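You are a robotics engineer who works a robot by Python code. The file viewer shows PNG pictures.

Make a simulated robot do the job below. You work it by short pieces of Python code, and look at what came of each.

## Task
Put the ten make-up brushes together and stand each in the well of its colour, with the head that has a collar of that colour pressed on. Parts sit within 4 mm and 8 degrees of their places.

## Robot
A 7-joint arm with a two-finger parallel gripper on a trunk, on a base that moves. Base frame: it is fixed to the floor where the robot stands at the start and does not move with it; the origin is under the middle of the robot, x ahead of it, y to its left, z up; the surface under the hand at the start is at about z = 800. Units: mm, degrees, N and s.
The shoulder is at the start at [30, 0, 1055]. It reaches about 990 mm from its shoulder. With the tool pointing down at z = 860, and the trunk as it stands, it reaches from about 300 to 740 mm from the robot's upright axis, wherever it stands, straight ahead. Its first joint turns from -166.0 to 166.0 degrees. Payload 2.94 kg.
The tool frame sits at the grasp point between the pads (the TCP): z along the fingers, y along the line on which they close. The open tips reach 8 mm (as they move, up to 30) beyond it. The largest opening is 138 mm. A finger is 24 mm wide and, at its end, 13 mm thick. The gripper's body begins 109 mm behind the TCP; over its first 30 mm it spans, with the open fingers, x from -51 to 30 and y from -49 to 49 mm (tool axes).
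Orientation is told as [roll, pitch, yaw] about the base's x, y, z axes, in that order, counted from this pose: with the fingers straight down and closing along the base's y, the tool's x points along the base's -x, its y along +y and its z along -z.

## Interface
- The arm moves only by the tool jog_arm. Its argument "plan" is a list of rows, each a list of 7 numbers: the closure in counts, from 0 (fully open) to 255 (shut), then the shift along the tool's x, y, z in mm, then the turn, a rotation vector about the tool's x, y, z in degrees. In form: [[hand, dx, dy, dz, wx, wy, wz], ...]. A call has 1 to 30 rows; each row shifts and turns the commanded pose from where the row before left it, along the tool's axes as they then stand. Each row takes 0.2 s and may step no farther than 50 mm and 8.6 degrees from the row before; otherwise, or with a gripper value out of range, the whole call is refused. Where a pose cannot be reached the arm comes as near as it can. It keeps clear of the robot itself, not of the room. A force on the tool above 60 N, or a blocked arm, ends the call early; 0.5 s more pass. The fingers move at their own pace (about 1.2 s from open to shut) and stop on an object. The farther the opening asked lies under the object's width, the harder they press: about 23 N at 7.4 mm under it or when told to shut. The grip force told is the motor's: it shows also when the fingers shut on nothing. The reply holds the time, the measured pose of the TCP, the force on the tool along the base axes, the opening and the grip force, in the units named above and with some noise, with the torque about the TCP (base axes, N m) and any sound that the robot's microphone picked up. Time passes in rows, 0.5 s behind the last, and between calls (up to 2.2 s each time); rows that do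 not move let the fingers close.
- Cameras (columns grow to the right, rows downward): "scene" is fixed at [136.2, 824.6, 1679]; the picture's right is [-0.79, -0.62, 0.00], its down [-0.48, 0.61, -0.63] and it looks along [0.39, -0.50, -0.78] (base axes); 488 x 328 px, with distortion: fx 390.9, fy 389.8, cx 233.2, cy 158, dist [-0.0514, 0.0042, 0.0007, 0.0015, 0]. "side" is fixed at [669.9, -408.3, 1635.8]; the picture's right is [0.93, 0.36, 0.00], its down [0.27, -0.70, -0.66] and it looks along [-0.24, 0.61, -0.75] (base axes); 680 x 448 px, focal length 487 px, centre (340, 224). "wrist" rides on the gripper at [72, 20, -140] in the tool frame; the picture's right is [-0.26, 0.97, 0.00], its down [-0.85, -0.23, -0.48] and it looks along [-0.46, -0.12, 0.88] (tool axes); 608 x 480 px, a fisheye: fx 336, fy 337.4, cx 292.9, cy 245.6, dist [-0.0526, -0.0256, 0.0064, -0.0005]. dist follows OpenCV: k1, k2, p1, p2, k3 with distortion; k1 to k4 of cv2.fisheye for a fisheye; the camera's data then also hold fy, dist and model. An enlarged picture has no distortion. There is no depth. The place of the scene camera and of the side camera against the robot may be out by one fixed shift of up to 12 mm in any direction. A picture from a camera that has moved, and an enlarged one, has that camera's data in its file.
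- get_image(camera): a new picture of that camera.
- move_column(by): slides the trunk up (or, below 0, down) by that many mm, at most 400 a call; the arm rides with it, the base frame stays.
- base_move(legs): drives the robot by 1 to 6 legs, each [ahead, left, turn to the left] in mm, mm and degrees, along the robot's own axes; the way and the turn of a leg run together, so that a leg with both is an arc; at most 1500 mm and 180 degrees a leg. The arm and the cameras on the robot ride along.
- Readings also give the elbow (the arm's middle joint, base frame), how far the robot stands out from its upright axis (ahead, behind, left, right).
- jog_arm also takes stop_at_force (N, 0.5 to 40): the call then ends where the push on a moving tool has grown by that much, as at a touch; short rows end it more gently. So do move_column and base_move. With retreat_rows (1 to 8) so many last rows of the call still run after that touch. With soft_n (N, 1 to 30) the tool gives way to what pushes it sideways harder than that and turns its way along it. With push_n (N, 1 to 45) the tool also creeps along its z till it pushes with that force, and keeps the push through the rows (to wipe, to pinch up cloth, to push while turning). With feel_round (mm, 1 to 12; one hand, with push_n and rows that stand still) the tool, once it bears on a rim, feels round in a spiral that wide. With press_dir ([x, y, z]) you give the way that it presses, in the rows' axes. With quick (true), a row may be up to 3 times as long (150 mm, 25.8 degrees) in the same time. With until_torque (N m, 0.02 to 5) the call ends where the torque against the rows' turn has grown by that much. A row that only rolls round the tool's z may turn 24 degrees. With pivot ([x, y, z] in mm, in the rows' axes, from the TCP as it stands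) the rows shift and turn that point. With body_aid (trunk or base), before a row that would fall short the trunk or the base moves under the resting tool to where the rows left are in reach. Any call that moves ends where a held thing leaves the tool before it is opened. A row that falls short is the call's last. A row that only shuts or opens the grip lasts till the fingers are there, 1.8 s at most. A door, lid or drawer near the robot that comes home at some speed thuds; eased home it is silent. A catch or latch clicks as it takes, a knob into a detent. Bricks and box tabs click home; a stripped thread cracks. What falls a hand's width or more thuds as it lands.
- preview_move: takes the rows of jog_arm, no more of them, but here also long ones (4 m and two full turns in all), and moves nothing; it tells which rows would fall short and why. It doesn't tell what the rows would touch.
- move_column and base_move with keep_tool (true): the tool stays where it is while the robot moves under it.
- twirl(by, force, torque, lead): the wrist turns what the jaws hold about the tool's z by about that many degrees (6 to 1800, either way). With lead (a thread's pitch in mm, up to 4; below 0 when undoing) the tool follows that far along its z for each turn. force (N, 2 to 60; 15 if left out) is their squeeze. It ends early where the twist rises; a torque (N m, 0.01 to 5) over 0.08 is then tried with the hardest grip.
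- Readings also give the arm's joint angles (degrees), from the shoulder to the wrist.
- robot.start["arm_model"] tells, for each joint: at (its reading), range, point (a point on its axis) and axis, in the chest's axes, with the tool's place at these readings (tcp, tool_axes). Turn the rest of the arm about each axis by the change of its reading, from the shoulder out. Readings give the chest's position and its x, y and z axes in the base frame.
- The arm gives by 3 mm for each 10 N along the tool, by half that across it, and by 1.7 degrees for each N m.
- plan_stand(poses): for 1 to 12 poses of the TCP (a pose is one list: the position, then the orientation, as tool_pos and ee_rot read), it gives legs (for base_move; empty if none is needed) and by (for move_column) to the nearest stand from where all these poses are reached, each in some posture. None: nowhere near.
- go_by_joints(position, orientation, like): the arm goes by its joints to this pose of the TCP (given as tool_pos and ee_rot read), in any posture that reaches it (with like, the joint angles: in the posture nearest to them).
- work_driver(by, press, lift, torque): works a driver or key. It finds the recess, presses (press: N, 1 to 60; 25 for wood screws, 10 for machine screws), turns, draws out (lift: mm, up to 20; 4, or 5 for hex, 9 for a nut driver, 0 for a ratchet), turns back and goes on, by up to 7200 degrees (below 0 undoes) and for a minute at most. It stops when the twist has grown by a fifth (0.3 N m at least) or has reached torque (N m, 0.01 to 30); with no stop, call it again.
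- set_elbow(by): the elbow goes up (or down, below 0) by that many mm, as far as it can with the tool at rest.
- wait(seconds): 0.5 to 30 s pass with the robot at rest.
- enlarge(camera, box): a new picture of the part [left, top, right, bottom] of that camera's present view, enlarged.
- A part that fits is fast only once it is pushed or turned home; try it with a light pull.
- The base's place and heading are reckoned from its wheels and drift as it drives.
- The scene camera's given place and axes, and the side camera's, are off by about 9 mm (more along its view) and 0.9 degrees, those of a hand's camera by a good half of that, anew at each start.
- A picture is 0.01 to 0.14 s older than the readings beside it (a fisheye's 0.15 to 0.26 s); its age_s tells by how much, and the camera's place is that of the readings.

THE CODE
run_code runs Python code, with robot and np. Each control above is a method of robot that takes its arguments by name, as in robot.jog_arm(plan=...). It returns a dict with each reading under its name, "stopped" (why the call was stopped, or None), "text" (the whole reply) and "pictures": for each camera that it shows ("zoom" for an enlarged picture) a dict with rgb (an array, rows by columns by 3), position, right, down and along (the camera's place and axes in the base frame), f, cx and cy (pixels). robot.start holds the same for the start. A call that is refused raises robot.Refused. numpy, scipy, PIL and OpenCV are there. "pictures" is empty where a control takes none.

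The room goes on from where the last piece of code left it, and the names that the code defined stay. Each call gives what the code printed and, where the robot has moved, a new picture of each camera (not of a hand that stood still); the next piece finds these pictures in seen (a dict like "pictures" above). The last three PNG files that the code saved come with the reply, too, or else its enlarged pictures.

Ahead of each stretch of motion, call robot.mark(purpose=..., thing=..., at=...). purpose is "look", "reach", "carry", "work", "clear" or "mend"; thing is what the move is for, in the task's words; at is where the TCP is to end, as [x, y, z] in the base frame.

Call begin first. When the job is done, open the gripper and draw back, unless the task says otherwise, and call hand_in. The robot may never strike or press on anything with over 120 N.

Request:
begin()

```text
The code runs in /workdir/runs/start0.
time_s: 0.0
tool_pos: [466.0, 61.0, 1068.9]
ee_rot: [0.0, 0.0, 0.1]
wrist_force: [1.0, 0.0, 0.2]
moment: [0.02, 0.02, -0.03]
finger_gap: 137.8
grip_force: 0.2
joint angles: [-6.8, 9.7, 1.3, 96.0, -0.2, 74.2, 8.1]
elbow: [124.8, 12.8, 1403.5]
trunk travel left (down, up): [-275.0, 179.0]
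robot x, y, heading: [-1.8, -1.1, -0.2]
stands out: [518.0, 283.0, 283.0, 283.0]
chest position: [-0.7, -0.4, 1054.8]
chest axes: [[1.0, 0.0, 0.0], [0.0, 1.0, 0.0], [0.0, 0.0, 1.0]]
at 0 s; pictures: scene, wrist, side
```

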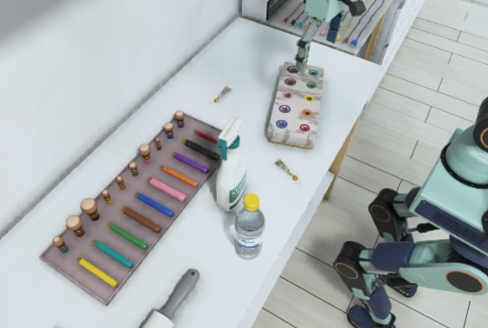

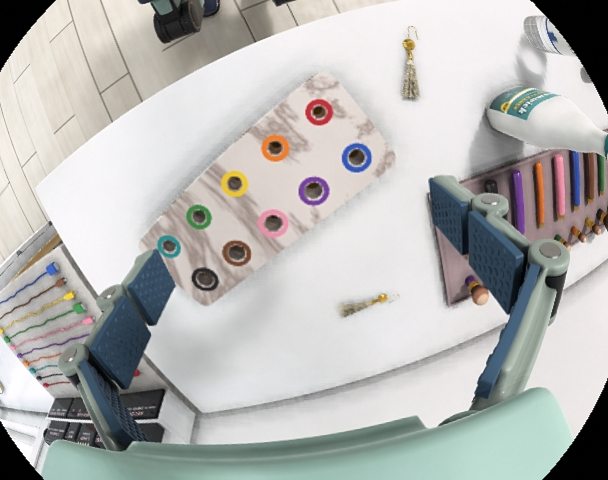

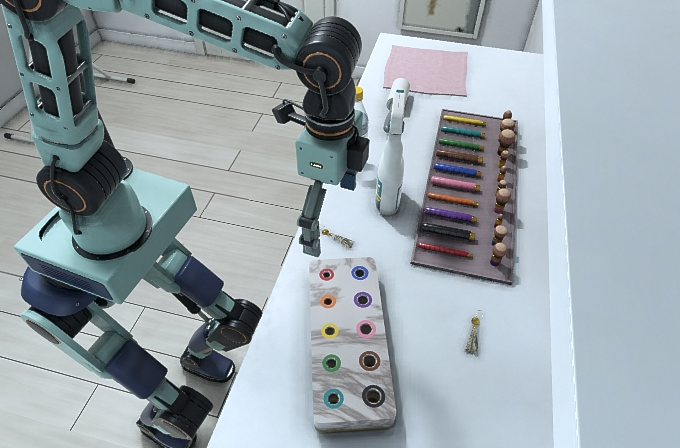

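```python
print(robot.start.keys())
for k,v in robot.start.items():
    if k not in('pictures','text'): print(k,v)
for c,p in robot.start['pictures'].items():
    print(c,{k:v for k,v in p.items() if k!='rgb'})
from PIL import Image
def save(p,n,s=1):
    im=Image.fromarray(p['rgb'] if isinstance(p,dict) else p)
    if s!=1: im=im.resize((int(im.width*s),int(im.height*s)),Image.LANCZOS)
    im.save(n)
z1=robot.enlarge(camera='side',box=[400,95,540,295])['pictures']['zoom']
z2=robot.enlarge(camera='side',box=[280,245,420,445])['pictures']['zoom']
z3=robot.enlarge(camera='scene',box=[30,100,240,310])['pictures']['zoom']
print({k:v for k,v in z1.items() if k!='rgb'}, z1['rgb'].shape)
```

```text
dict_keys(['stopped', 'text', 'time_s', 'tool_pos', 'ee_rot', 'wrist_force', 'moment', 'finger_gap', 'grip_force', 'joint angles', 'elbow', 'trunk travel left (down, up)', 'robot x, y, heading', 'stands out', 'chest position', 'chest axes', 'pictures', 'arm_model'])
stopped None
time_s 0.0
tool_pos [466.0, 61.0, 1068.9]
ee_rot [0.0, 0.0, 0.1]
wrist_force [1.0, 0.0, 0.2]
moment [0.02, 0.02, -0.03]
finger_gap 137.8
grip_force 0.2
joint angles [-6.8, 9.7, 1.3, 96.0, -0.2, 74.2, 8.1]
elbow [124.8, 12.8, 1403.5]
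trunk travel left (down, up) [-275.0, 179.0]
robot x, y, heading [-1.8, -1.1, -0.2]
stands out [518.0, 283.0, 283.0, 283.0]
chest position [-0.7, -0.4, 1054.8]
chest axes [[1.0, 0.0, 0.0], [0.0, 1.0, 0.0], [0.0, 0.0, 1.0]]
arm_model {'at': [-6.77, 9.75, 1.32, 96.03, -0.22, 74.21, 8.13], 'range': [[-164.0, 164.0], [-84.0, 118.0], [-147.0, 147.0], [2.0, 147.0], [-164.0, 164.0], [-115.0, 115.0], [-172.0, 172.0]], 'point': [[30.0, 0.0, -140.0], [30.0, 0.0, 0.0], [48.2, 2.2, 106.4], [123.9, 11.9, 349.0], [239.8, 28.4, 351.5], [466.6, 60.8, 286.8], [466.6, 60.8, 216.8]], 'axis': [[0.0, 0.0, -1.0], [-0.118, 0.993, 0.0], [0.1682, 0.02, 0.9856], [-0.1405, 0.9901, 0.0039], [0.9526, 0.1362, -0.2719], [-0.1415, 0.9899, 0.0003], [0.0001, 0.0003, -1.0]], 'slides': [False, False, False, False, False, False, False], 'tcp': [466.6, 60.9, 14.8], 'tool_axes': [[-1.0, -0.0001, -0.0001], [-0.0001, 1.0, 0.0003], [0.0001, 0.0003, -1.0]]}
scene {'position': array([ 136.2,  824.6, 1679. ]), 'right': array([-0.7861, -0.618 ,  0.    ]), 'down': array([-0.4795,  0.6099, -0.631 ]), 'along': array([ 0.39  , -0.496 , -0.7758]), 'f': 390.9, 'cx': 233.2, 'cy': 158.0, 'fy': 389.8, 'dist': array([-0.0514,  0.0042,  0.0007,  0.0015,  0.    ]), 'model': 'radial', 'age_s': 0.015}
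wrist {'position': array([ 395.8,   81.4, 1209.1]), 'right': array([2.615e-01, 9.652e-01, 6.000e-04]), 'down': array([ 0.849 , -0.2304,  0.4756]), 'along': array([ 0.4591, -0.1238, -0.8797]), 'f': 336.0, 'cx': 292.9, 'cy': 245.6, 'fy': 337.4, 'dist': array([-0.0526, -0.0256,  0.0064, -0.0005]), 'model': 'fisheye', 'age_s': 0.19}
side {'position': array([ 669.9, -408.3, 1635.8]), 'right': array([0.9313, 0.3643, 0.    ]), 'down': array([ 0.2747, -0.7022, -0.6568]), 'along': array([-0.2393,  0.6117, -0.754 ]), 'f': 487.0, 'cx': 340.0, 'cy': 224.0, 'age_s': 0.044}
{'position': array([ 669.9, -408.3, 1635.8]), 'right': array([0.9313, 0.3643, 0.    ]), 'down': array([ 0.2747, -0.7022, -0.6568]), 'along': array([-0.2393,  0.6117, -0.754 ]), 'f': 1090.8, 'cx': 48.8, 'cy': 289.0, 'age_s': 0.044} (448, 680, 3)
at 0 s; pictures: 002_zoom.png, 003_zoom.png, 004_zoom.png
```

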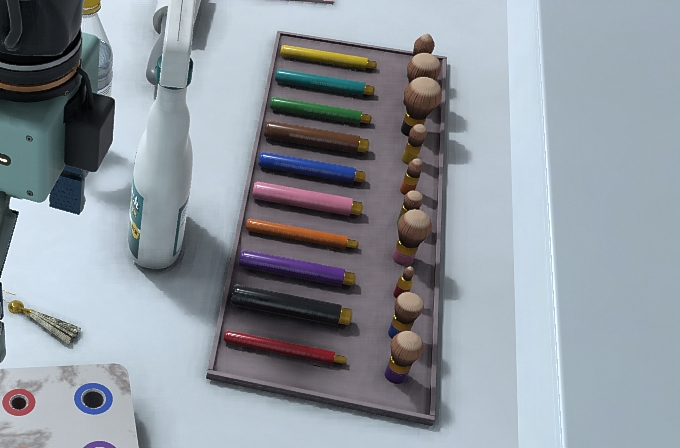

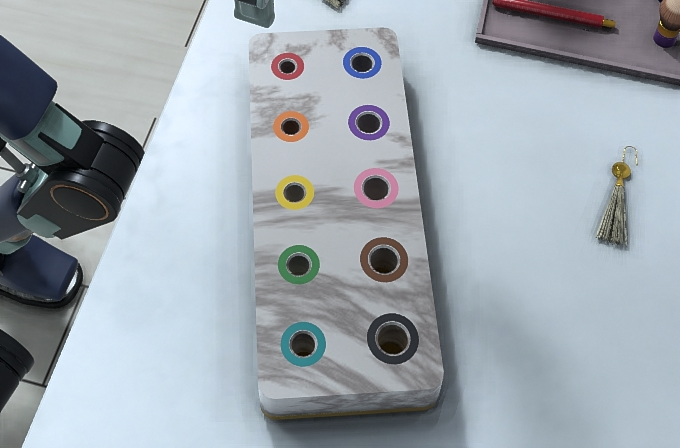

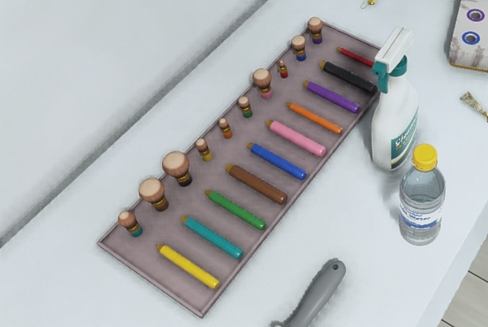

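```python
Z={}
Z['s1']=robot.enlarge(camera='side',box=[410,195,523,280])['pictures']['zoom']
Z['s2']=robot.enlarge(camera='side',box=[415,150,528,225])['pictures']['zoom']
Z['s3']=robot.enlarge(camera='side',box=[420,100,533,175])['pictures']['zoom']
```

```text
at 0 s; pictures: 005_zoom.png, 006_zoom.png, 007_zoom.png
```

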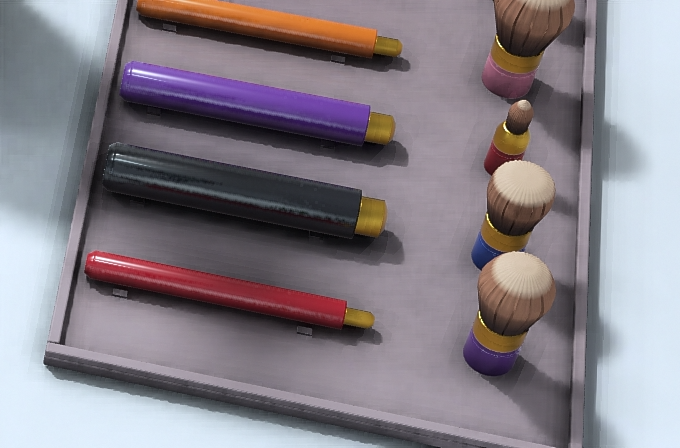

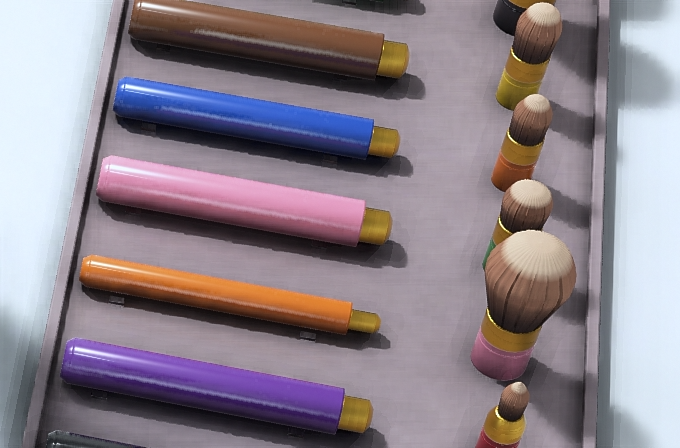

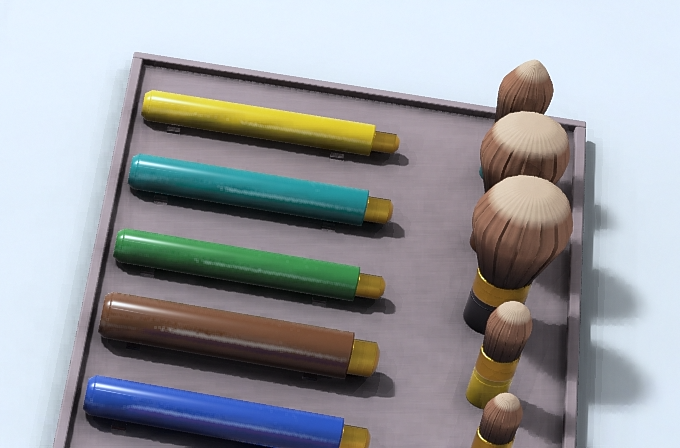

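```python
Z['c1']=robot.enlarge(camera='scene',box=[145,105,235,175])['pictures']['zoom']
Z['c2']=robot.enlarge(camera='scene',box=[95,140,205,220])['pictures']['zoom']
Z['c3']=robot.enlarge(camera='scene',box=[40,185,170,295])['pictures']['zoom']
```

```text
at 0 s; pictures: 008_zoom.png, 009_zoom.png, 010_zoom.png
```

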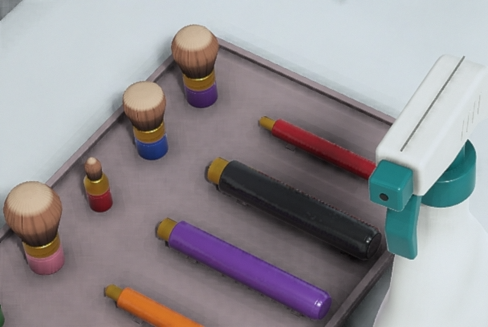

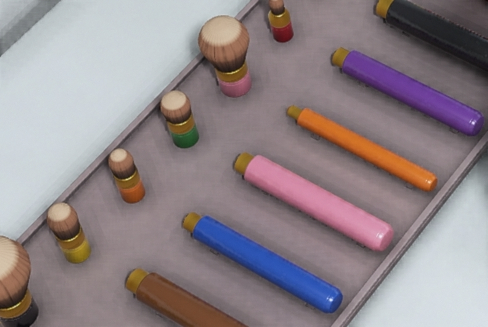

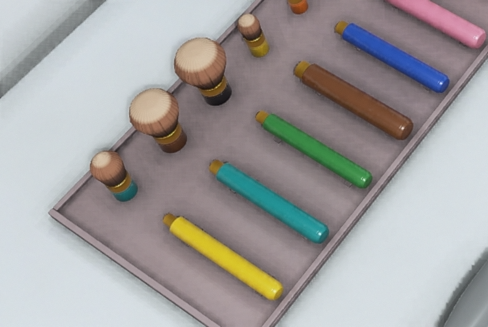

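```python
Z['w1']=robot.enlarge(camera='wrist',box=[130,60,410,320])['pictures']['zoom']
Z['w2']=robot.enlarge(camera='wrist',box=[420,130,608,320])['pictures']['zoom']
Z['c4']=robot.enlarge(camera='scene',box=[240,55,350,155])['pictures']['zoom']
for k in('w1','w2','c4'):print({a:v for a,v in Z[k].items() if a!='rgb'})
```

```text
{'position': array([ 395.8,   81.4, 1209.1]), 'right': array([2.615e-01, 9.652e-01, 6.000e-04]), 'down': array([ 0.849 , -0.2304,  0.4756]), 'along': array([ 0.4591, -0.1238, -0.8797]), 'f': 576.1, 'cx': 363.5, 'cy': 438.3, 'age_s': 0.19}
{'position': array([ 395.8,   81.4, 1209.1]), 'right': array([2.615e-01, 9.652e-01, 6.000e-04]), 'down': array([ 0.849 , -0.2304,  0.4756]), 'along': array([ 0.4591, -0.1238, -0.8797]), 'f': 424.3, 'cx': -170.6, 'cy': 361.7, 'age_s': 0.19}
{'position': array([ 136.2,  824.6, 1679. ]), 'right': array([-0.7861, -0.618 ,  0.    ]), 'down': array([-0.4795,  0.6099, -0.631 ]), 'along': array([ 0.39  , -0.496 , -0.7758]), 'f': 1266.6, 'cx': 42.4, 'cy': 337.2, 'age_s': 0.015}
at 0 s; pictures: 011_zoom.png, 012_zoom.png, 013_zoom.png
```

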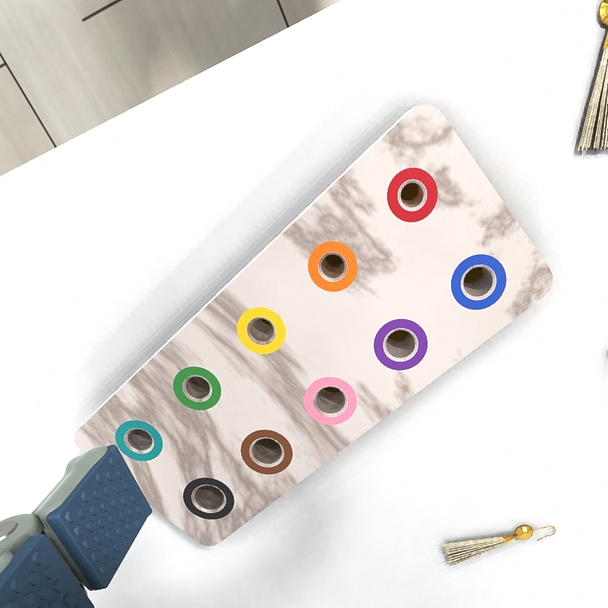

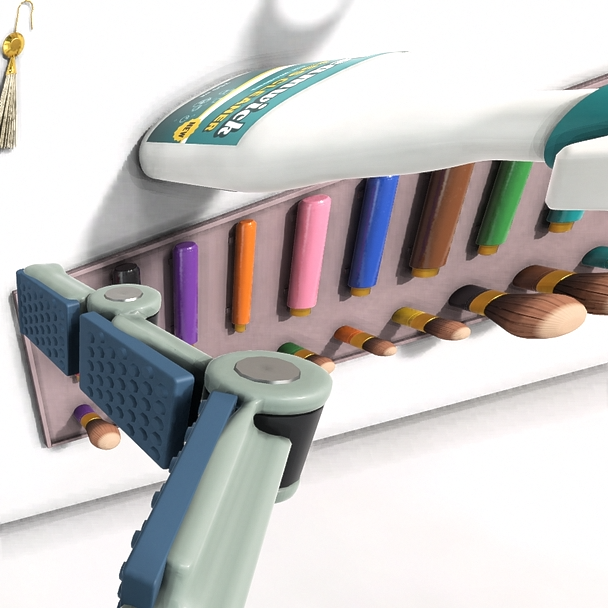

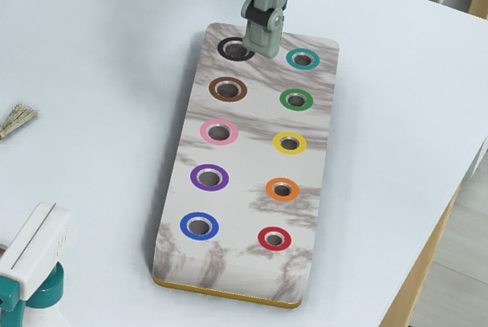

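```python
import cv2, pickle
from scipy.spatial.transform import Rotation as Rot
from scipy.optimize import least_squares
np.set_printoptions(precision=2,suppress=True,linewidth=160)
def axes(p): return np.array([p['right'],p['down'],p['along']],float)
def ray(p,uv):
    u,v=uv; x=(u-p['cx'])/p['f']; y=(v-p['cy'])/p.get('fy',p['f'])
    if p.get('model')=='fisheye':
        x,y=cv2.fisheye.undistortPoints(np.array([[[x,y]]],float),np.eye(3),np.array(p['dist'],float))[0,0]
    elif p.get('model')=='radial':
        x,y=cv2.undistortPoints(np.array([[[x,y]]],float),np.eye(3),np.array(p['dist'],float))[0,0]
    d=axes(p).T@np.array([x,y,1.]); return np.array(p['position'],float),d/np.linalg.norm(d)
def proj(p,X):
    X=np.atleast_2d(np.array(X,float)); c=(X-p['position'])@axes(p).T
    if p.get('model')=='fisheye':
        r=np.hypot(c[:,0],c[:,1]); th=np.arctan2(r,c[:,2]); k=p['dist']
        td=th*(1+k[0]*th**2+k[1]*th**4+k[2]*th**6+k[3]*th**8); x=c[:,0]/r*td; y=c[:,1]/r*td
    else:
        x=c[:,0]/c[:,2]; y=c[:,1]/c[:,2]
        if p.get('model')=='radial':
            k1,k2,p1,p2,k3=p['dist']; r2=x*x+y*y; g=1+k1*r2+k2*r2**2+k3*r2**3
            x,y=x*g+2*p1*x*y+p2*(r2+2*x*x), y*g+p1*(r2+2*y*y)+2*p2*x*y
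    return np.c_[p['cx']+p['f']*x,p['cy']+p.get('fy',p['f'])*y]
def onz(p,uv,z):
    o,d=ray(p,uv); return o+d*(z-o[2])/d[2]
def tri(obs):
    A=np.zeros((3,3));b=np.zeros(3);rs=[ray(p,uv) for p,uv in obs]
    for o,d in rs:
        M=np.eye(3)-np.outer(d,d);A+=M;b+=M@o
    X=np.linalg.solve(A,b)
    return X,[float(np.linalg.norm(np.cross(X-o,d)).round(1)) for o,d in rs]
COL=['red','orange','yellow','green','teal','blue','purple','pink','brown','black']
ws=dict(zip(COL,[(287.5,66),(291,126),(294.5,192),(298.5,264),(303,344),(362,62.5),(368.5,122),(376,187),(384,259.5),(392.5,338.5)]))
ww=dict(zip(COL,[(412,194.5),(333,265.5),(261,330),(197,388),(139,440),(479,281.5),(400.5,344),(330,400.5),(267,451.5),(209,497)]))
wc=dict(zip(COL,[(274.5,238.5),(282.5,189),(289,143),(296,99.5),(302.5,59),(199.5,226),(209.5,177),(218.5,131.5),(227.5,89),(236,48.5)]))
for c in COL:
    print(c,tri([(z2,ws[c]),(Z['w1'],ww[c]),(Z['c4'],wc[c])]),tri([(z2,ws[c]),(Z['c4'],wc[c])]))
# tray things
print('tray corner',tri([(z1,(279,33)),(z3,(207,316))]),tri([(z1,(449,59)),(z3,(97,243))]),tri([(z1,(438,418)),(z3,(322,20))]))
hs=dict(yellow=((376,65),(158,245)),teal=((374,91),(181,217)),green=((370,119),(207,192)),brown=((368,146),(228,168)),blue=((365,177),(248,146)),pink=((362,209),(268,123)),orange=((358,244),(288,104)),purple=((355,279),(305,84)),black=((351,317),(321,65)),red=((347,360),(337,50)))
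for c,(a,b) in hs.items(): print(c,tri([(z1,a),(z3,b)]))
print('bottle',tri([(z1,(176,50)),(z3,(383,68))]))
```

```text
red (array([444.62,  93.72, 864.84]), [5.7, 11.3, 8.6]) (array([450.81,  88.32, 865.64]), [2.8, 2.8])
orange (array([470.54,  38.93, 865.22]), [5.7, 12.4, 9.8]) (array([476.96,  32.55, 867.9 ]), [2.8, 2.8])
yellow (array([496.93, -16.42, 864.74]), [5.1, 13.1, 11.3]) (array([503.25, -22.86, 869.57]), [3.3, 3.3])
green (array([523.18, -71.78, 864.84]), [4.5, 13.8, 12.4]) (array([529.14, -78.16, 871.91]), [3.4, 3.4])
teal (array([ 549.51, -127.45,  864.36]), [3.8, 14.6, 13.5]) (array([ 555.  , -133.36,  873.66]), [3.5, 3.5])
blue (array([503.53, 121.68, 863.25]), [5.4, 12.4, 10.6]) (array([510.23, 116.01, 865.37]), [4.1, 4.1])
purple (array([529.66,  66.39, 863.89]), [5.1, 13.2, 11.8]) (array([536.32,  60.21, 867.89]), [4.4, 4.4])
pink (array([556.09,  11.25, 864.03]), [4.6, 13.9, 13.0]) (array([562.48,   4.99, 870.08]), [4.7, 4.7])
brown (array([582.62, -44.28, 863.47]), [4.3, 14.7, 14.0]) (array([588.46, -50.72, 871.64]), [4.9, 4.9])
black (array([608.72, -99.84, 863.6 ]), [3.9, 15.8, 15.5]) (array([ 614.1 , -105.97,  874.16]), [5.1, 5.1])
tray corner (array([525.13, 766.48, 811.98]), [3.1, 3.1]) (array([737.21, 796.25, 813.4 ]), [9.7, 9.7]) (array([793.85, 231.64, 829.99]), [2.6, 2.6])
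yellow (array([656.16, 740.62, 820.64]), [9.8, 9.8])
teal (array([663.85, 688.57, 822.31]), [10.8, 10.8])
green (array([667.73, 634.24, 822.5 ]), [9.4, 9.4])
brown (array([674.04, 583.34, 825.1 ]), [9.1, 9.1])
blue (array([680.57, 532.29, 824.56]), [9.3, 9.3])
pink (array([686.86, 478.25, 827.7 ]), [9.3, 9.3])
orange (array([691.53, 425.98, 826.53]), [7.9, 7.9])
purple (array([697.99, 374.32, 829.35]), [8.1, 8.1])
black (array([704.43, 322.58, 831.53]), [8.8, 8.8])
red (array([710.44, 272.26, 827.37]), [7.9, 7.9])
bottle (array([ 490.38,  392.15, 1036.68]), [9.8, 9.8])
at 0 s; pictures: none, as the robot has not moved
```

```python
Z['g1']=robot.enlarge(camera='side',box=[250,60,430,270])['pictures']['zoom']
Z['g2']=robot.enlarge(camera='scene',box=[270,0,390,82])['pictures']['zoom']
Z['g3']=robot.enlarge(camera='scene',box=[180,105,330,275])['pictures']['zoom']
```

```text
at 0 s; pictures: 014_zoom.png, 015_zoom.png, 016_zoom.png
```

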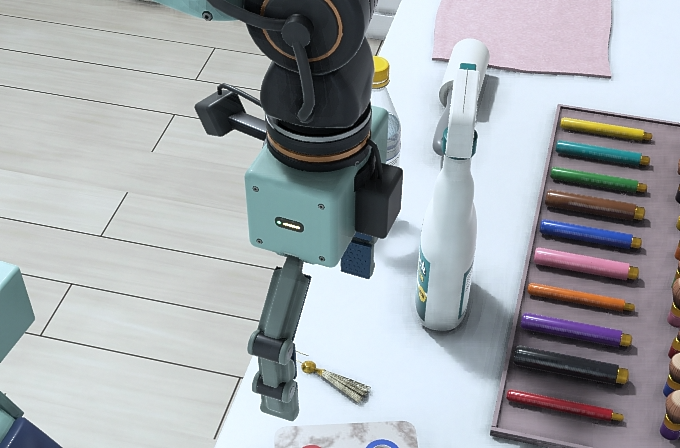

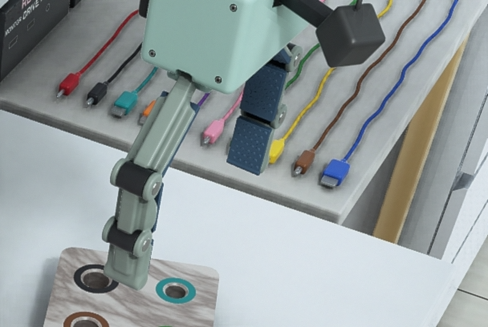

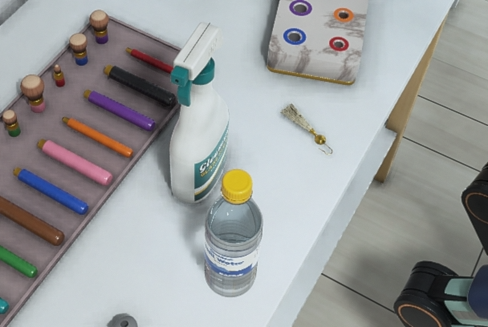

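```python
S0=robot.start['pictures']
Z['F1']=robot.get_image(camera='side')['pictures']['side']
save(S0['side'],'a.png',2);save(S0['scene'],'b.png',2.5);save(S0['wrist'],'c.png',2)
```

```text
at 0 s; pictures: a.png, b.png, c.png
```

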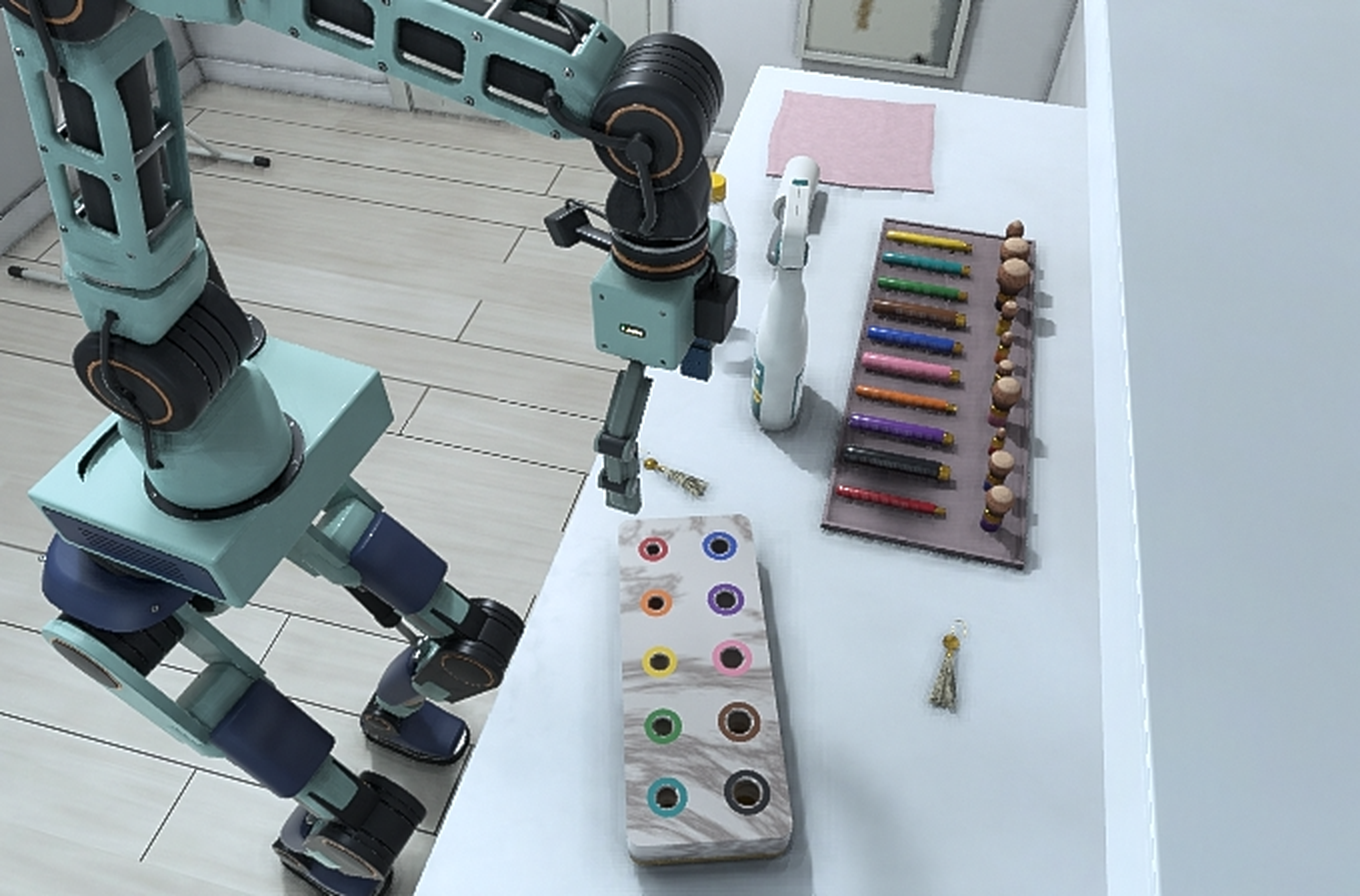

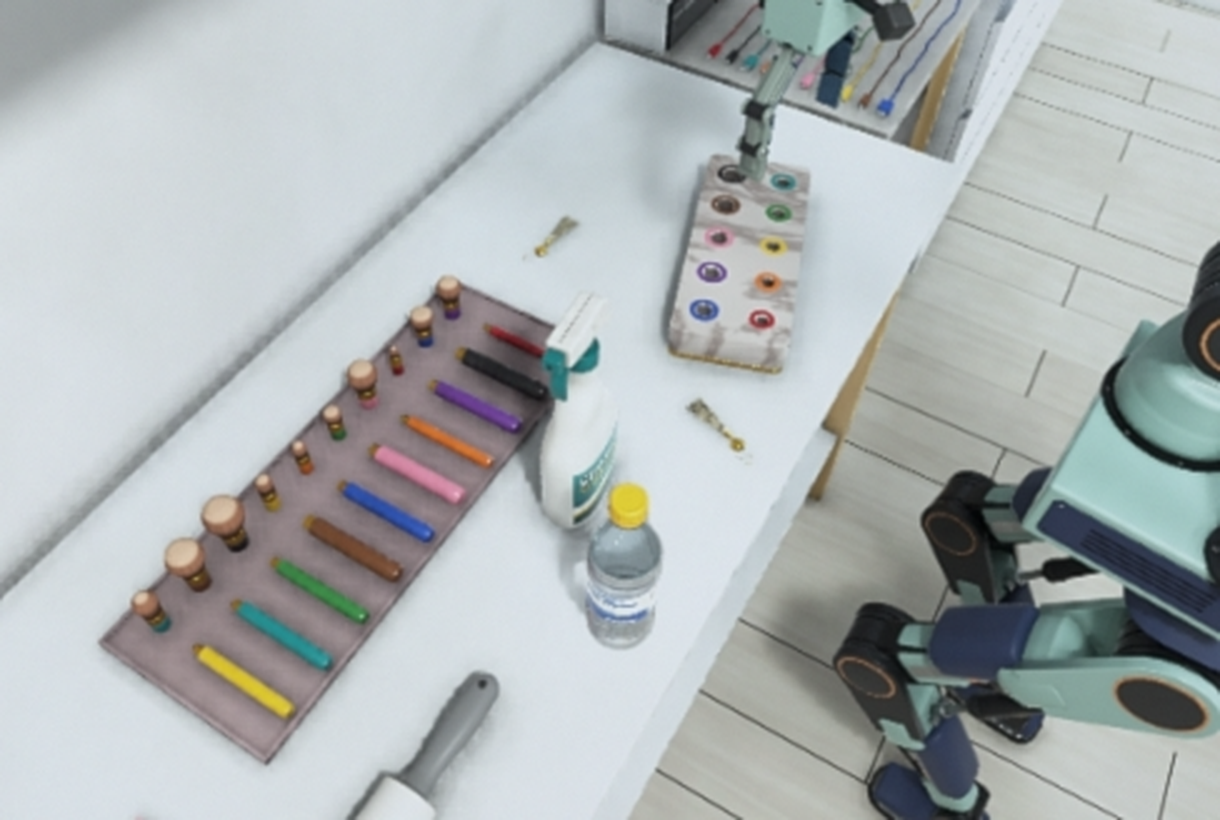

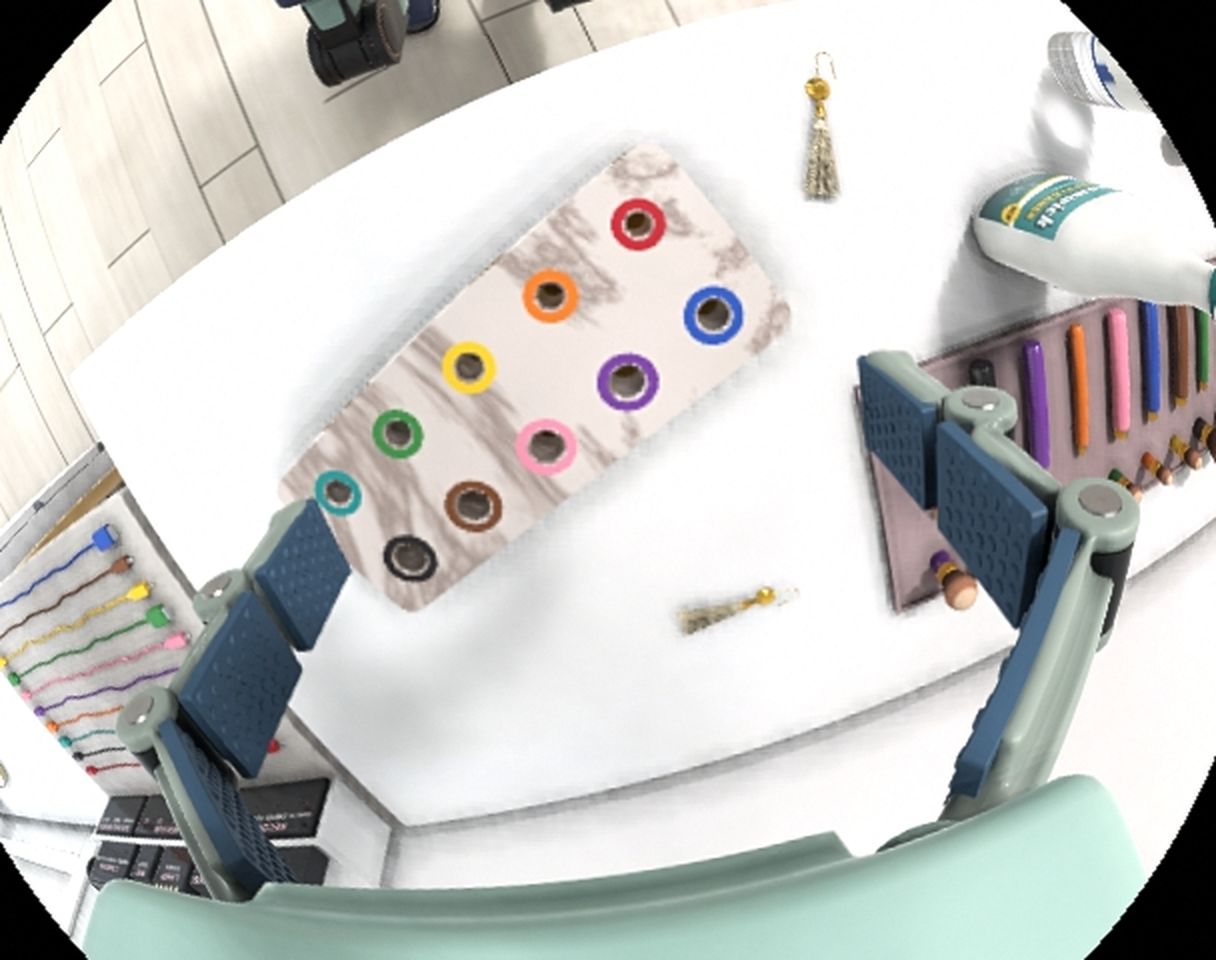

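```python
sd,sc,wr=S0['side'],S0['scene'],S0['wrist']
for uv in [(415,895),(520,640),(590,470),(758,68)]: print('edge side',onz(sd,np.array(uv)/2,800))
for uv in [(595,820),(760,550),(950,162)]: print('edge scene',onz(sc,np.array(uv)/2.5,800))
for uv in [(72,375),(400,125),(760,5)]: print('edge wrist',onz(wr,np.array(uv)/2,800))
for uv in [(1107,890),(1095,400),(1086,108)]: print('wall side',onz(sd,np.array(uv)/2,800))
for uv in [(0,597),(300,315),(600,42)]: print('wall scene',onz(sc,np.array(uv)/2.5,800))
for uv in [(400,828),(750,750),(1000,652)]: print('wall wrist',onz(wr,np.array(uv)/2,800))
print('spray top near',tri([(Z['g1'],(461,125)),(Z['g3'],(214,29))]),'far',tri([(Z['g1'],(468,66)),(Z['g3'],(181,66))]))
print('spray base',onz(Z['g1'],(442,312),800),onz(Z['g3'],(198,185),800))
print('water cap',tri([(Z['g1'],(376,63)),(Z['g3'],(237,181))]))
print('finger tips', tri([(Z['g1'],(280,415)),(Z['g2'],(245,170))]), tri([(Z['g1'],(357,274)),(Z['g2'],(127,283))]))
print(robot.plan_stand(poses=[[675,268,835,0,0,0],[621,737,835,0,0,0]]))
```

```text
edge side [ 379.58 -257.58  800.  ]
edge side [350.01 -17.17 800.  ]
edge side [322.95 202.84 800.  ]
edge side [ 213.35 1127.84  800.  ]
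edge scene [277.63 628.42 800.  ]
edge scene [307.67 312.13 800.  ]
edge scene [ 429.52 -412.52  800.  ]
edge wrist [ 389.61 -363.89  800.  ]
edge wrist [336.75 -19.22 800.  ]
edge wrist [312.79 214.37 800.  ]
wall side [903.18 -48.61 800.  ]
wall side [836.65 520.03 800.  ]
wall side [ 754.34 1198.35  800.  ]
wall scene [879.16 834.85 800.  ]
wall scene [936.26 379.65 800.  ]
wall scene [1024.69 -350.57  800.  ]
wall wrist [ 979.87 -299.96  800.  ]
wall wrist [927.07 103.66 800.  ]
wall wrist [895.65 378.7  800.  ]
spray top near (array([ 495.81,  340.96, 1068.62]), [2.8, 2.8]) far (array([ 480.71,  415.82, 1080.26]), [4.8, 4.8])
spray base [489.14 362.29 800.  ] [490.35 383.43 800.  ]
water cap (array([ 369.39,  466.48, 1024.32]), [1.8, 1.8])
finger tips (array([ 478.08,  -26.39, 1080.72]), [0.8, 0.8]) (array([ 478.02,  121.47, 1077.34]), [1.4, 1.4])
{'stopped': None, 'text': 'legs: [[0.0, 450.0, 0.0]]\nby: 0.0', 'legs': [[0.0, 450.0, 0.0]], 'by': 0.0, 'pictures': {}}
at 0 s; pictures: scene, wrist, side
```

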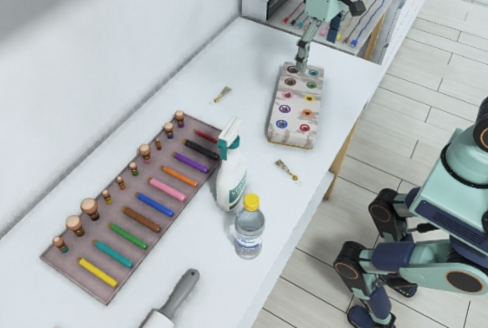

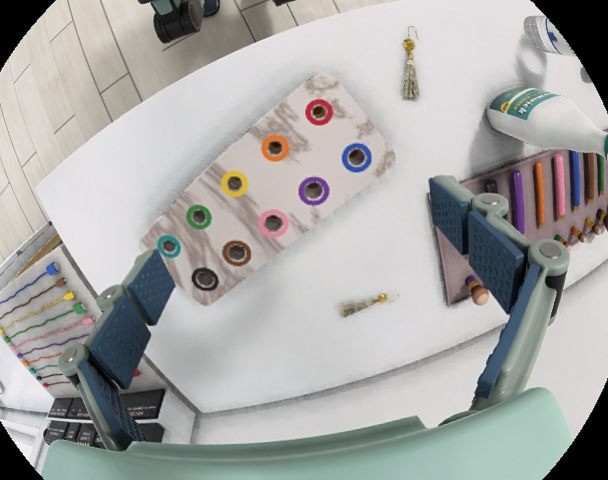

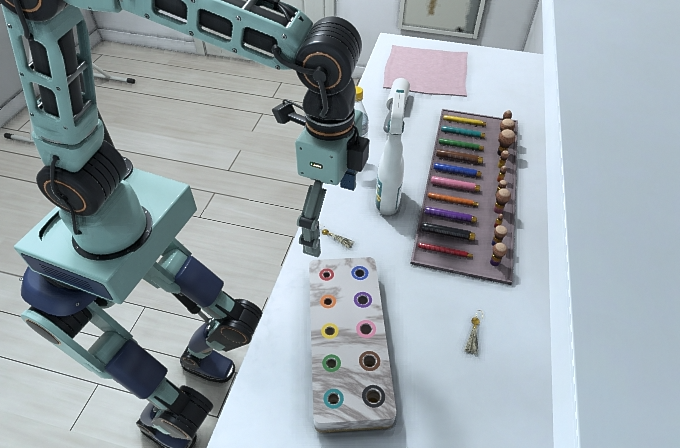

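```python
Z['fl']=robot.enlarge(camera='wrist',box=[50,235,200,400])['pictures']['zoom']
Z['fr']=robot.enlarge(camera='wrist',box=[420,165,575,325])['pictures']['zoom']
R0=np.diag([-1.,1,-1])
def Rof(rpy): return Rot.from_euler('xyz',rpy,degrees=True).as_matrix()@R0
def rpyof(R): return Rot.from_matrix(R@R0.T).as_euler('xyz',degrees=True)
P0=np.array(robot.start['tool_pos']);Rs=Rof(robot.start['ee_rot'])
print(Rs.T@(wr['position']-P0), axes(wr)@Rs)
for k,s in(('fl',-1),('fr',1)):
    im=Z[k]['rgb'].copy()
    pts=[P0+Rs@np.array([x,s*68.9,z]) for x in(-12,12) for z in(8,-20)]
    uv=proj(Z[k],pts);print(uv)
    for u in uv: cv2.circle(im,tuple(int(round(a)) for a in u),3,(255,0,0),-1)
    save(im,k+'.png',1.5)
r=robot.preview_move(plan=[[0,-100,200,0,0,0,0],[0,0,0,0,0,0,170]]);print(r)
```

```text
[  70.16   20.52 -140.2 ] [[-0.26  0.96 -0.  ]
 [-0.85 -0.23 -0.48]
 [-0.46 -0.12  0.88]]
[[549.73 143.17]
 [505.89 222.47]
 [503.02  56.33]
 [447.8  126.81]]
[[ 13.68 255.13]
 [ 65.49 312.48]
 [  6.05 158.98]
 [ 60.88 202.6 ]]
{'stopped': None, 'text': 'every row is in reach', 'every row is in reach': '', 'pictures': {}}
at 0 s; pictures: scene, wrist, side, fl.png, fr.png
```

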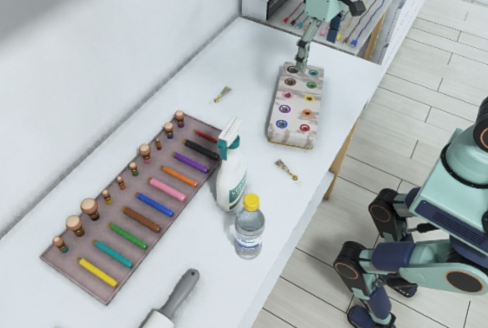

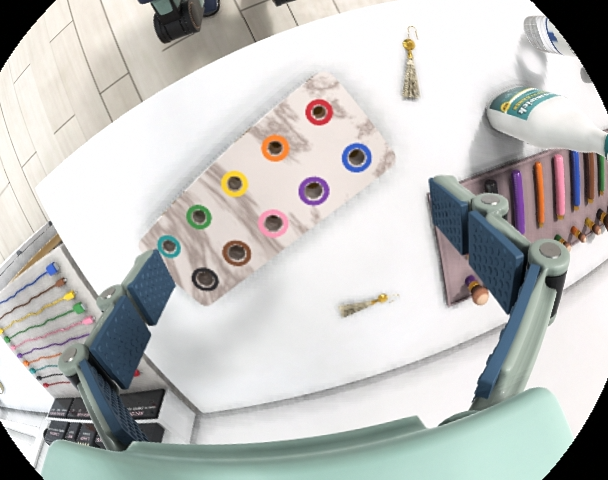

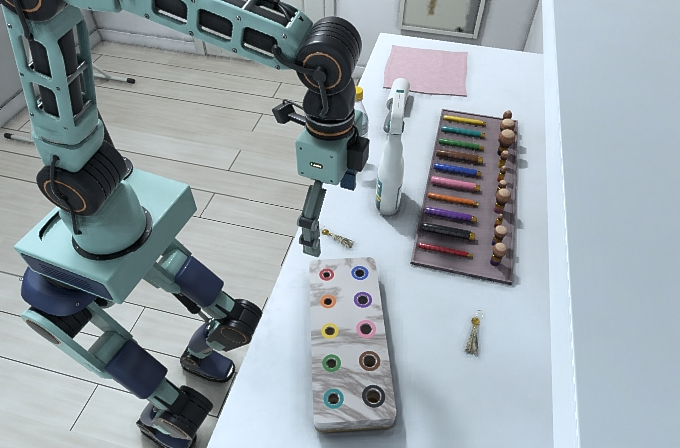

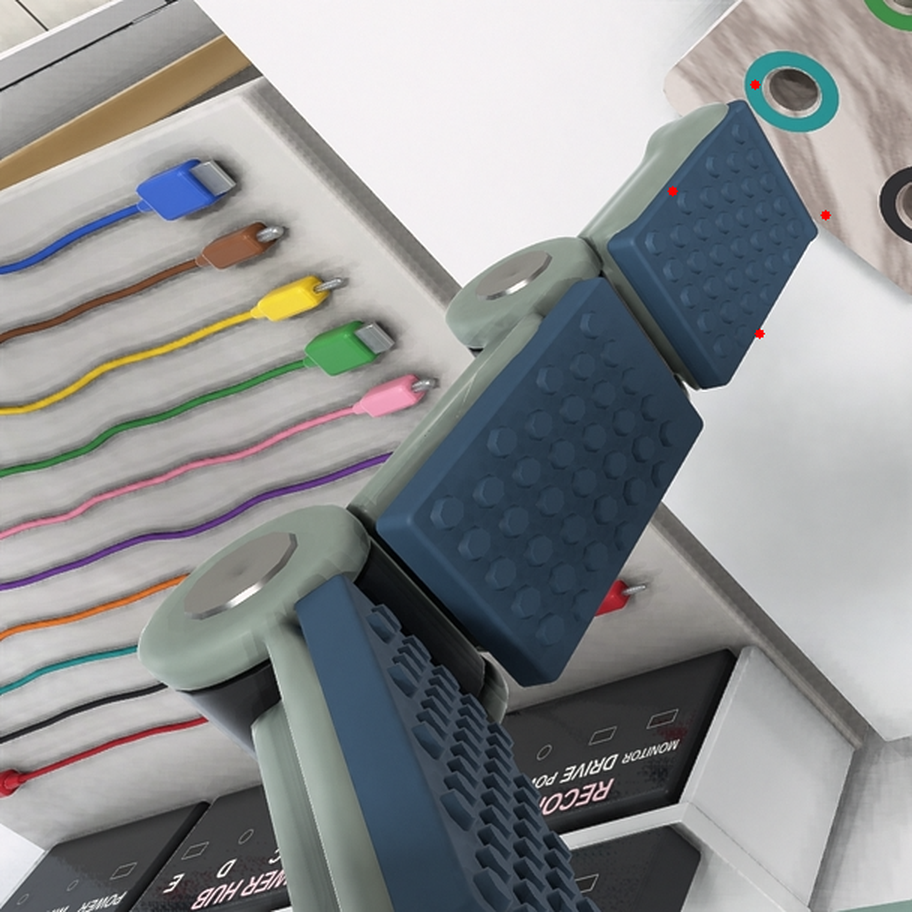

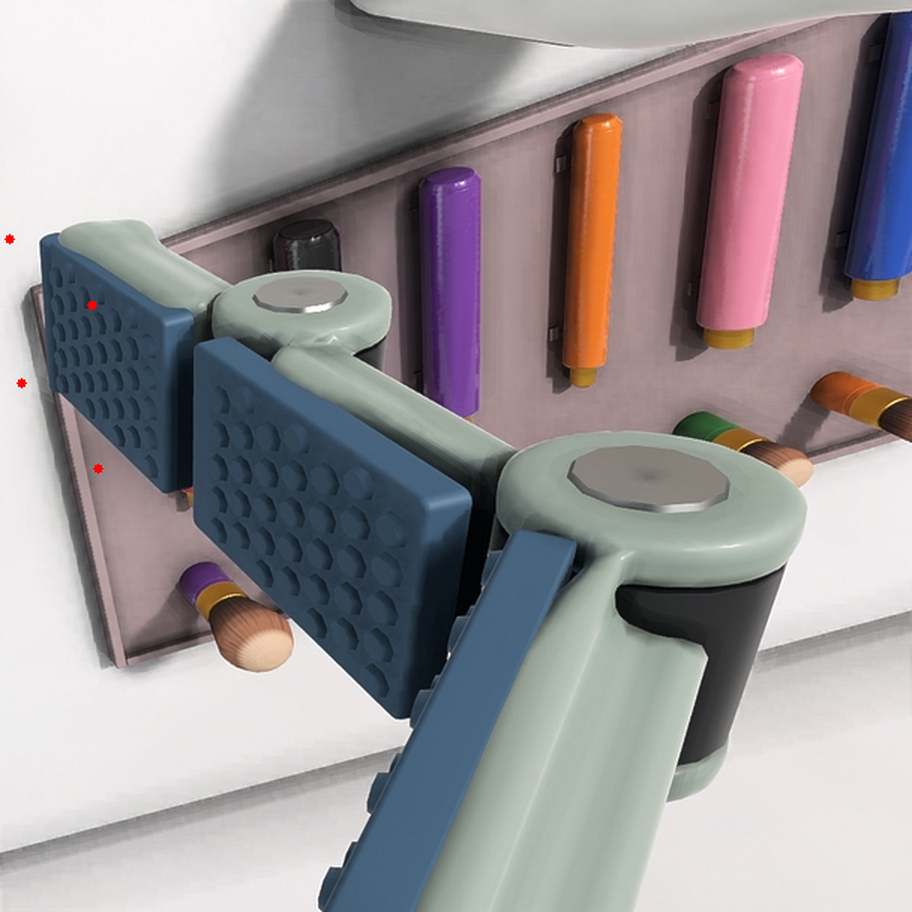

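```python
def corr(p,d):
    # d: shift (base axes) and rotvec deg (camera axes)
    q=dict(p); A=Rot.from_rotvec(np.radians(d[3:6])).as_matrix()@axes(p)
    q['right'],q['down'],q['along']=A; q['position']=np.array(p['position'])+d[:3]; return q
def ortho(A):
    U,_,Vt=np.linalg.svd(A); return U@Vt
# wrist cam in tool frame
CT0=np.array([72.,20,-140]); CA0=ortho(axes(wr)@Rs)
def toolcam(p,d):
    q=dict(p);A=Rot.from_rotvec(np.radians(d[3:6])).as_matrix()@CA0
    q['right'],q['down'],q['along']=A;q['position']=CT0+d[:3];return q
FL=dict(tp=(742,101),tm=(818,236),bp=(630,247),bm=(726,385),p1=(514,274),p2=(241,571),mtp=(603,279),mtm=(704,425),mbm=(556,683),mbp=(412,533))
FR=dict(tp=(42,238),tm=(50,388),bp=(164,322),bm=(165,491),p1=(299,293),p2=(648,476),mtp=(197,350),mtm=(195,525),mbm=(396,717),mbp=(430,507))
def fres(x):
    d=x[:6]; g,w,zt,zb,z3,z4,xp,y1,z1_,y2,z2_,g2=x[6:]
    pts=dict(tp=(w,g,zt),tm=(-w,g,zt),bp=(w,g,zb),bm=(-w,g,zb),p1=(xp,y1,z1_),p2=(xp,y2,z2_),mtp=(w,g2,z3),mtm=(-w,g2,z3),mbp=(w,g2,z4),mbm=(-w,g2,z4))
    r=[]
    for k,F,s in(('fl',FL,-1),('fr',FR,1)):
        c=toolcam(Z[k],d)
        for n,uv in F.items():
            X=np.array(pts[n])*[1,s,1]
            r+=list((proj(c,X)[0]-(np.array(uv)+.5)/1.5+.5)/(0.7 if n[0]=='p' else 2.5))
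    r+=[(g-69.6)/0.7,(zt-7.5)/1,(w-11.5)/1]+list(d[:3]/3)+list(d[3:]/0.4)
    return np.array(r)
s=least_squares(fres,np.r_[np.zeros(6),69,12,8,-25,-30,-60,13,78,-28,78,-68,69]);print(s.x,s.cost);print(s.fun)
cov=np.linalg.inv(s.jac.T@s.jac);print(np.sqrt(np.diag(cov)))
dW=s.x[:6].copy()
```

```text
[ -2.4   -1.31   4.31   0.09  -0.02  -0.27  70.23  11.47   7.02 -26.77 -33.06 -66.9   13.08  83.09 -29.84  83.95 -70.15  70.97] 18.42317884788627
[ 0.34  0.38 -1.14 -1.75  1.09 -0.82  0.28  0.46  0.34 -0.59 -0.13  1.1  -0.21 -0.02 -0.73 -0.08 -0.06  0.88 -0.21 -2.25  0.72  0.54  1.1  -1.44 -0.39  1.28
 -0.17  1.23  0.52  0.59 -0.46 -0.99  0.44 -0.96  0.65 -0.98  0.34  1.73 -1.3   0.95  0.9  -0.48 -0.03 -0.8  -0.44  1.44  0.23 -0.04 -0.68]
[0.81 0.59 1.56 0.23 0.19 0.05 0.62 0.16 0.96 1.09 1.13 1.19 0.41 0.93 1.26 0.94 1.25 0.7 ]
at 0 s; pictures: none, as the robot has not moved
```

```python
from scipy.ndimage import map_coordinates, gaussian_filter
def samp(img,uv):
    return np.stack([map_coordinates(img[...,i],[uv[:,1],uv[:,0]],order=1,mode='nearest') for i in range(3)],-1)
def ringfit(p,uv,z,R0_=None,rr=(14,23),ret=False):
    img=gaussian_filter(p['rgb'].astype(float),(0.7,0.7,0)); C=onz(p,uv,z); R=R0_
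    H,W=img.shape[:2]
    for it in range(3):
        rs=np.arange(*rr,0.1) if R is None else np.arange(R-2.5,R+2.5,0.1)
        pts=[];G=[];angs=np.radians(np.arange(0,360,5))
        for a in angs:
            X=C+np.outer(rs,[np.cos(a),np.sin(a),0]); v=samp(img,proj(p,X))
            G.append(np.linalg.norm(np.gradient(v,axis=0),axis=1))
        G=np.array(G)
        if R is None:
            R=rs[np.argmax(G.mean(0))]; continue
        rad=[]
        for g in G:
            i=np.argmax(g); w=np.clip(g-0.6*g[i],0,None)*(abs(rs-rs[i])<0.9); rad.append((w@rs)/max(w.sum(),1e-9))
        rad=np.array(rad); Q=C[:2]+rad[:,None]*np.c_[np.cos(angs),np.sin(angs)]
        s=least_squares(lambda x:np.linalg.norm(Q-x[:2],axis=1)-x[2],[*C[:2],R],loss='cauchy',f_scale=0.15)
        C=np.r_[s.x[:2],z];R=s.x[2]
    return proj(p,C)[0],R,np.median(abs(s.fun))
OB=[] # (cam name, picture, point name, uv, sigma)
for c in COL:
    out=[]
    for cam,p,D,z in(('side',z2,ws,865),('scene',Z['c4'],wc,870),('wrist',Z['w1'],ww,848)):
        uv,R,e=ringfit(p,D[c],z); out.append((uv.round(1),round(R,2),round(e,2)))
        OB.append((cam,p,'well_'+c,uv,0.3 if not(cam=='scene' and c=='black') else 1.5))
    print(c,out)
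Z['e1']=robot.enlarge(camera='side',box=[420,290,533,365])['pictures']['zoom']
Z['e2']=robot.enlarge(camera='wrist',box=[330,265,470,335])['pictures']['zoom']
Z['e3']=robot.enlarge(camera='scene',box=[165,75,247,130])['pictures']['zoom']
```

```text
red [(array([287.2,  65.7]), np.float64(14.17), np.float64(0.1)), (array([274.1, 238.3]), np.float64(14.6), np.float64(0.06)), (array([411.9, 195.1]), np.float64(14.66), np.float64(0.04))]
orange [(array([290.5, 126. ]), np.float64(14.71), np.float64(0.1)), (array([281.8, 188.9]), np.float64(15.15), np.float64(0.09)), (array([332.2, 266.6]), np.float64(15.15), np.float64(0.03))]
yellow [(array([294.2, 191.8]), np.float64(15.13), np.float64(0.06)), (array([289. , 142.6]), np.float64(15.67), np.float64(0.15)), (array([260.9, 330.6]), np.float64(15.6), np.float64(0.04))]
green [(array([298.3, 263.9]), np.float64(15.68), np.float64(0.08)), (array([296. ,  99.3]), np.float64(16.28), np.float64(0.12)), (array([196.7, 388.3]), np.float64(16.09), np.float64(0.06))]
teal [(array([302.8, 343.4]), np.float64(16.14), np.float64(0.05)), (array([302.4,  58.5]), np.float64(16.76), np.float64(0.11)), (array([138.6, 440.6]), np.float64(16.58), np.float64(0.07))]
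blue [(array([361.8,  62.1]), np.float64(16.57), np.float64(0.11)), (array([198.9, 225.6]), np.float64(17.21), np.float64(0.09)), (array([478.1, 282.2]), np.float64(17.11), np.float64(0.05))]
purple [(array([368.4, 121.9]), np.float64(17.07), np.float64(0.1)), (array([209., 177.]), np.float64(17.76), np.float64(0.08)), (array([400.2, 344.7]), np.float64(17.61), np.float64(0.04))]
pink [(array([375.6, 187.4]), np.float64(17.65), np.float64(0.1)), (array([218.6, 131.5]), np.float64(18.32), np.float64(0.14)), (array([329.9, 401. ]), np.float64(18.14), np.float64(0.07))]
brown [(array([383.6, 259. ]), np.float64(18.06), np.float64(0.07)), (array([227.5,  88.8]), np.float64(18.76), np.float64(0.11)), (array([266.3, 452. ]), np.float64(18.56), np.float64(0.07))]
black [(array([392.4, 338. ]), np.float64(18.52), np.float64(0.06)), (array([236. ,  48.6]), np.float64(19.34), np.float64(0.2)), (array([208.2, 498.6]), np.float64(19.03), np.float64(0.07))]
at 0 s; pictures: 024_zoom.png, 025_zoom.png, 026_zoom.png
```

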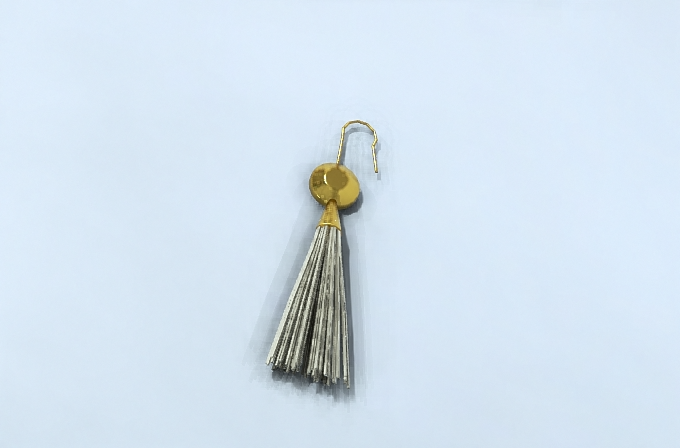

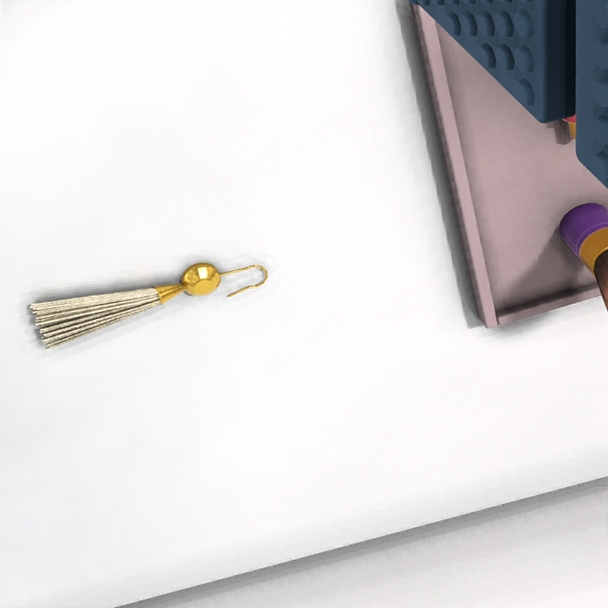

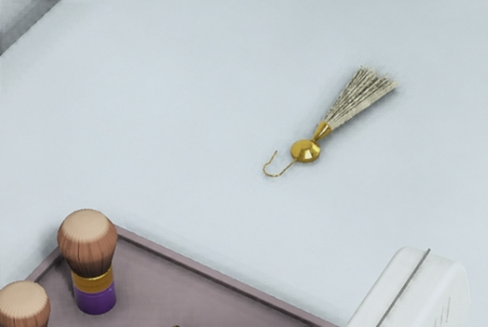

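```python
Z['t1']=robot.enlarge(camera='side',box=[275,165,388,260])['pictures']['zoom']
Z['t2']=robot.enlarge(camera='scene',box=[280,10,362,75])['pictures']['zoom']
save(Z['t1'],'a.png',2);save(Z['t2'],'b.png',2.5)
```

```text
at 0 s; pictures: a.png, b.png
```

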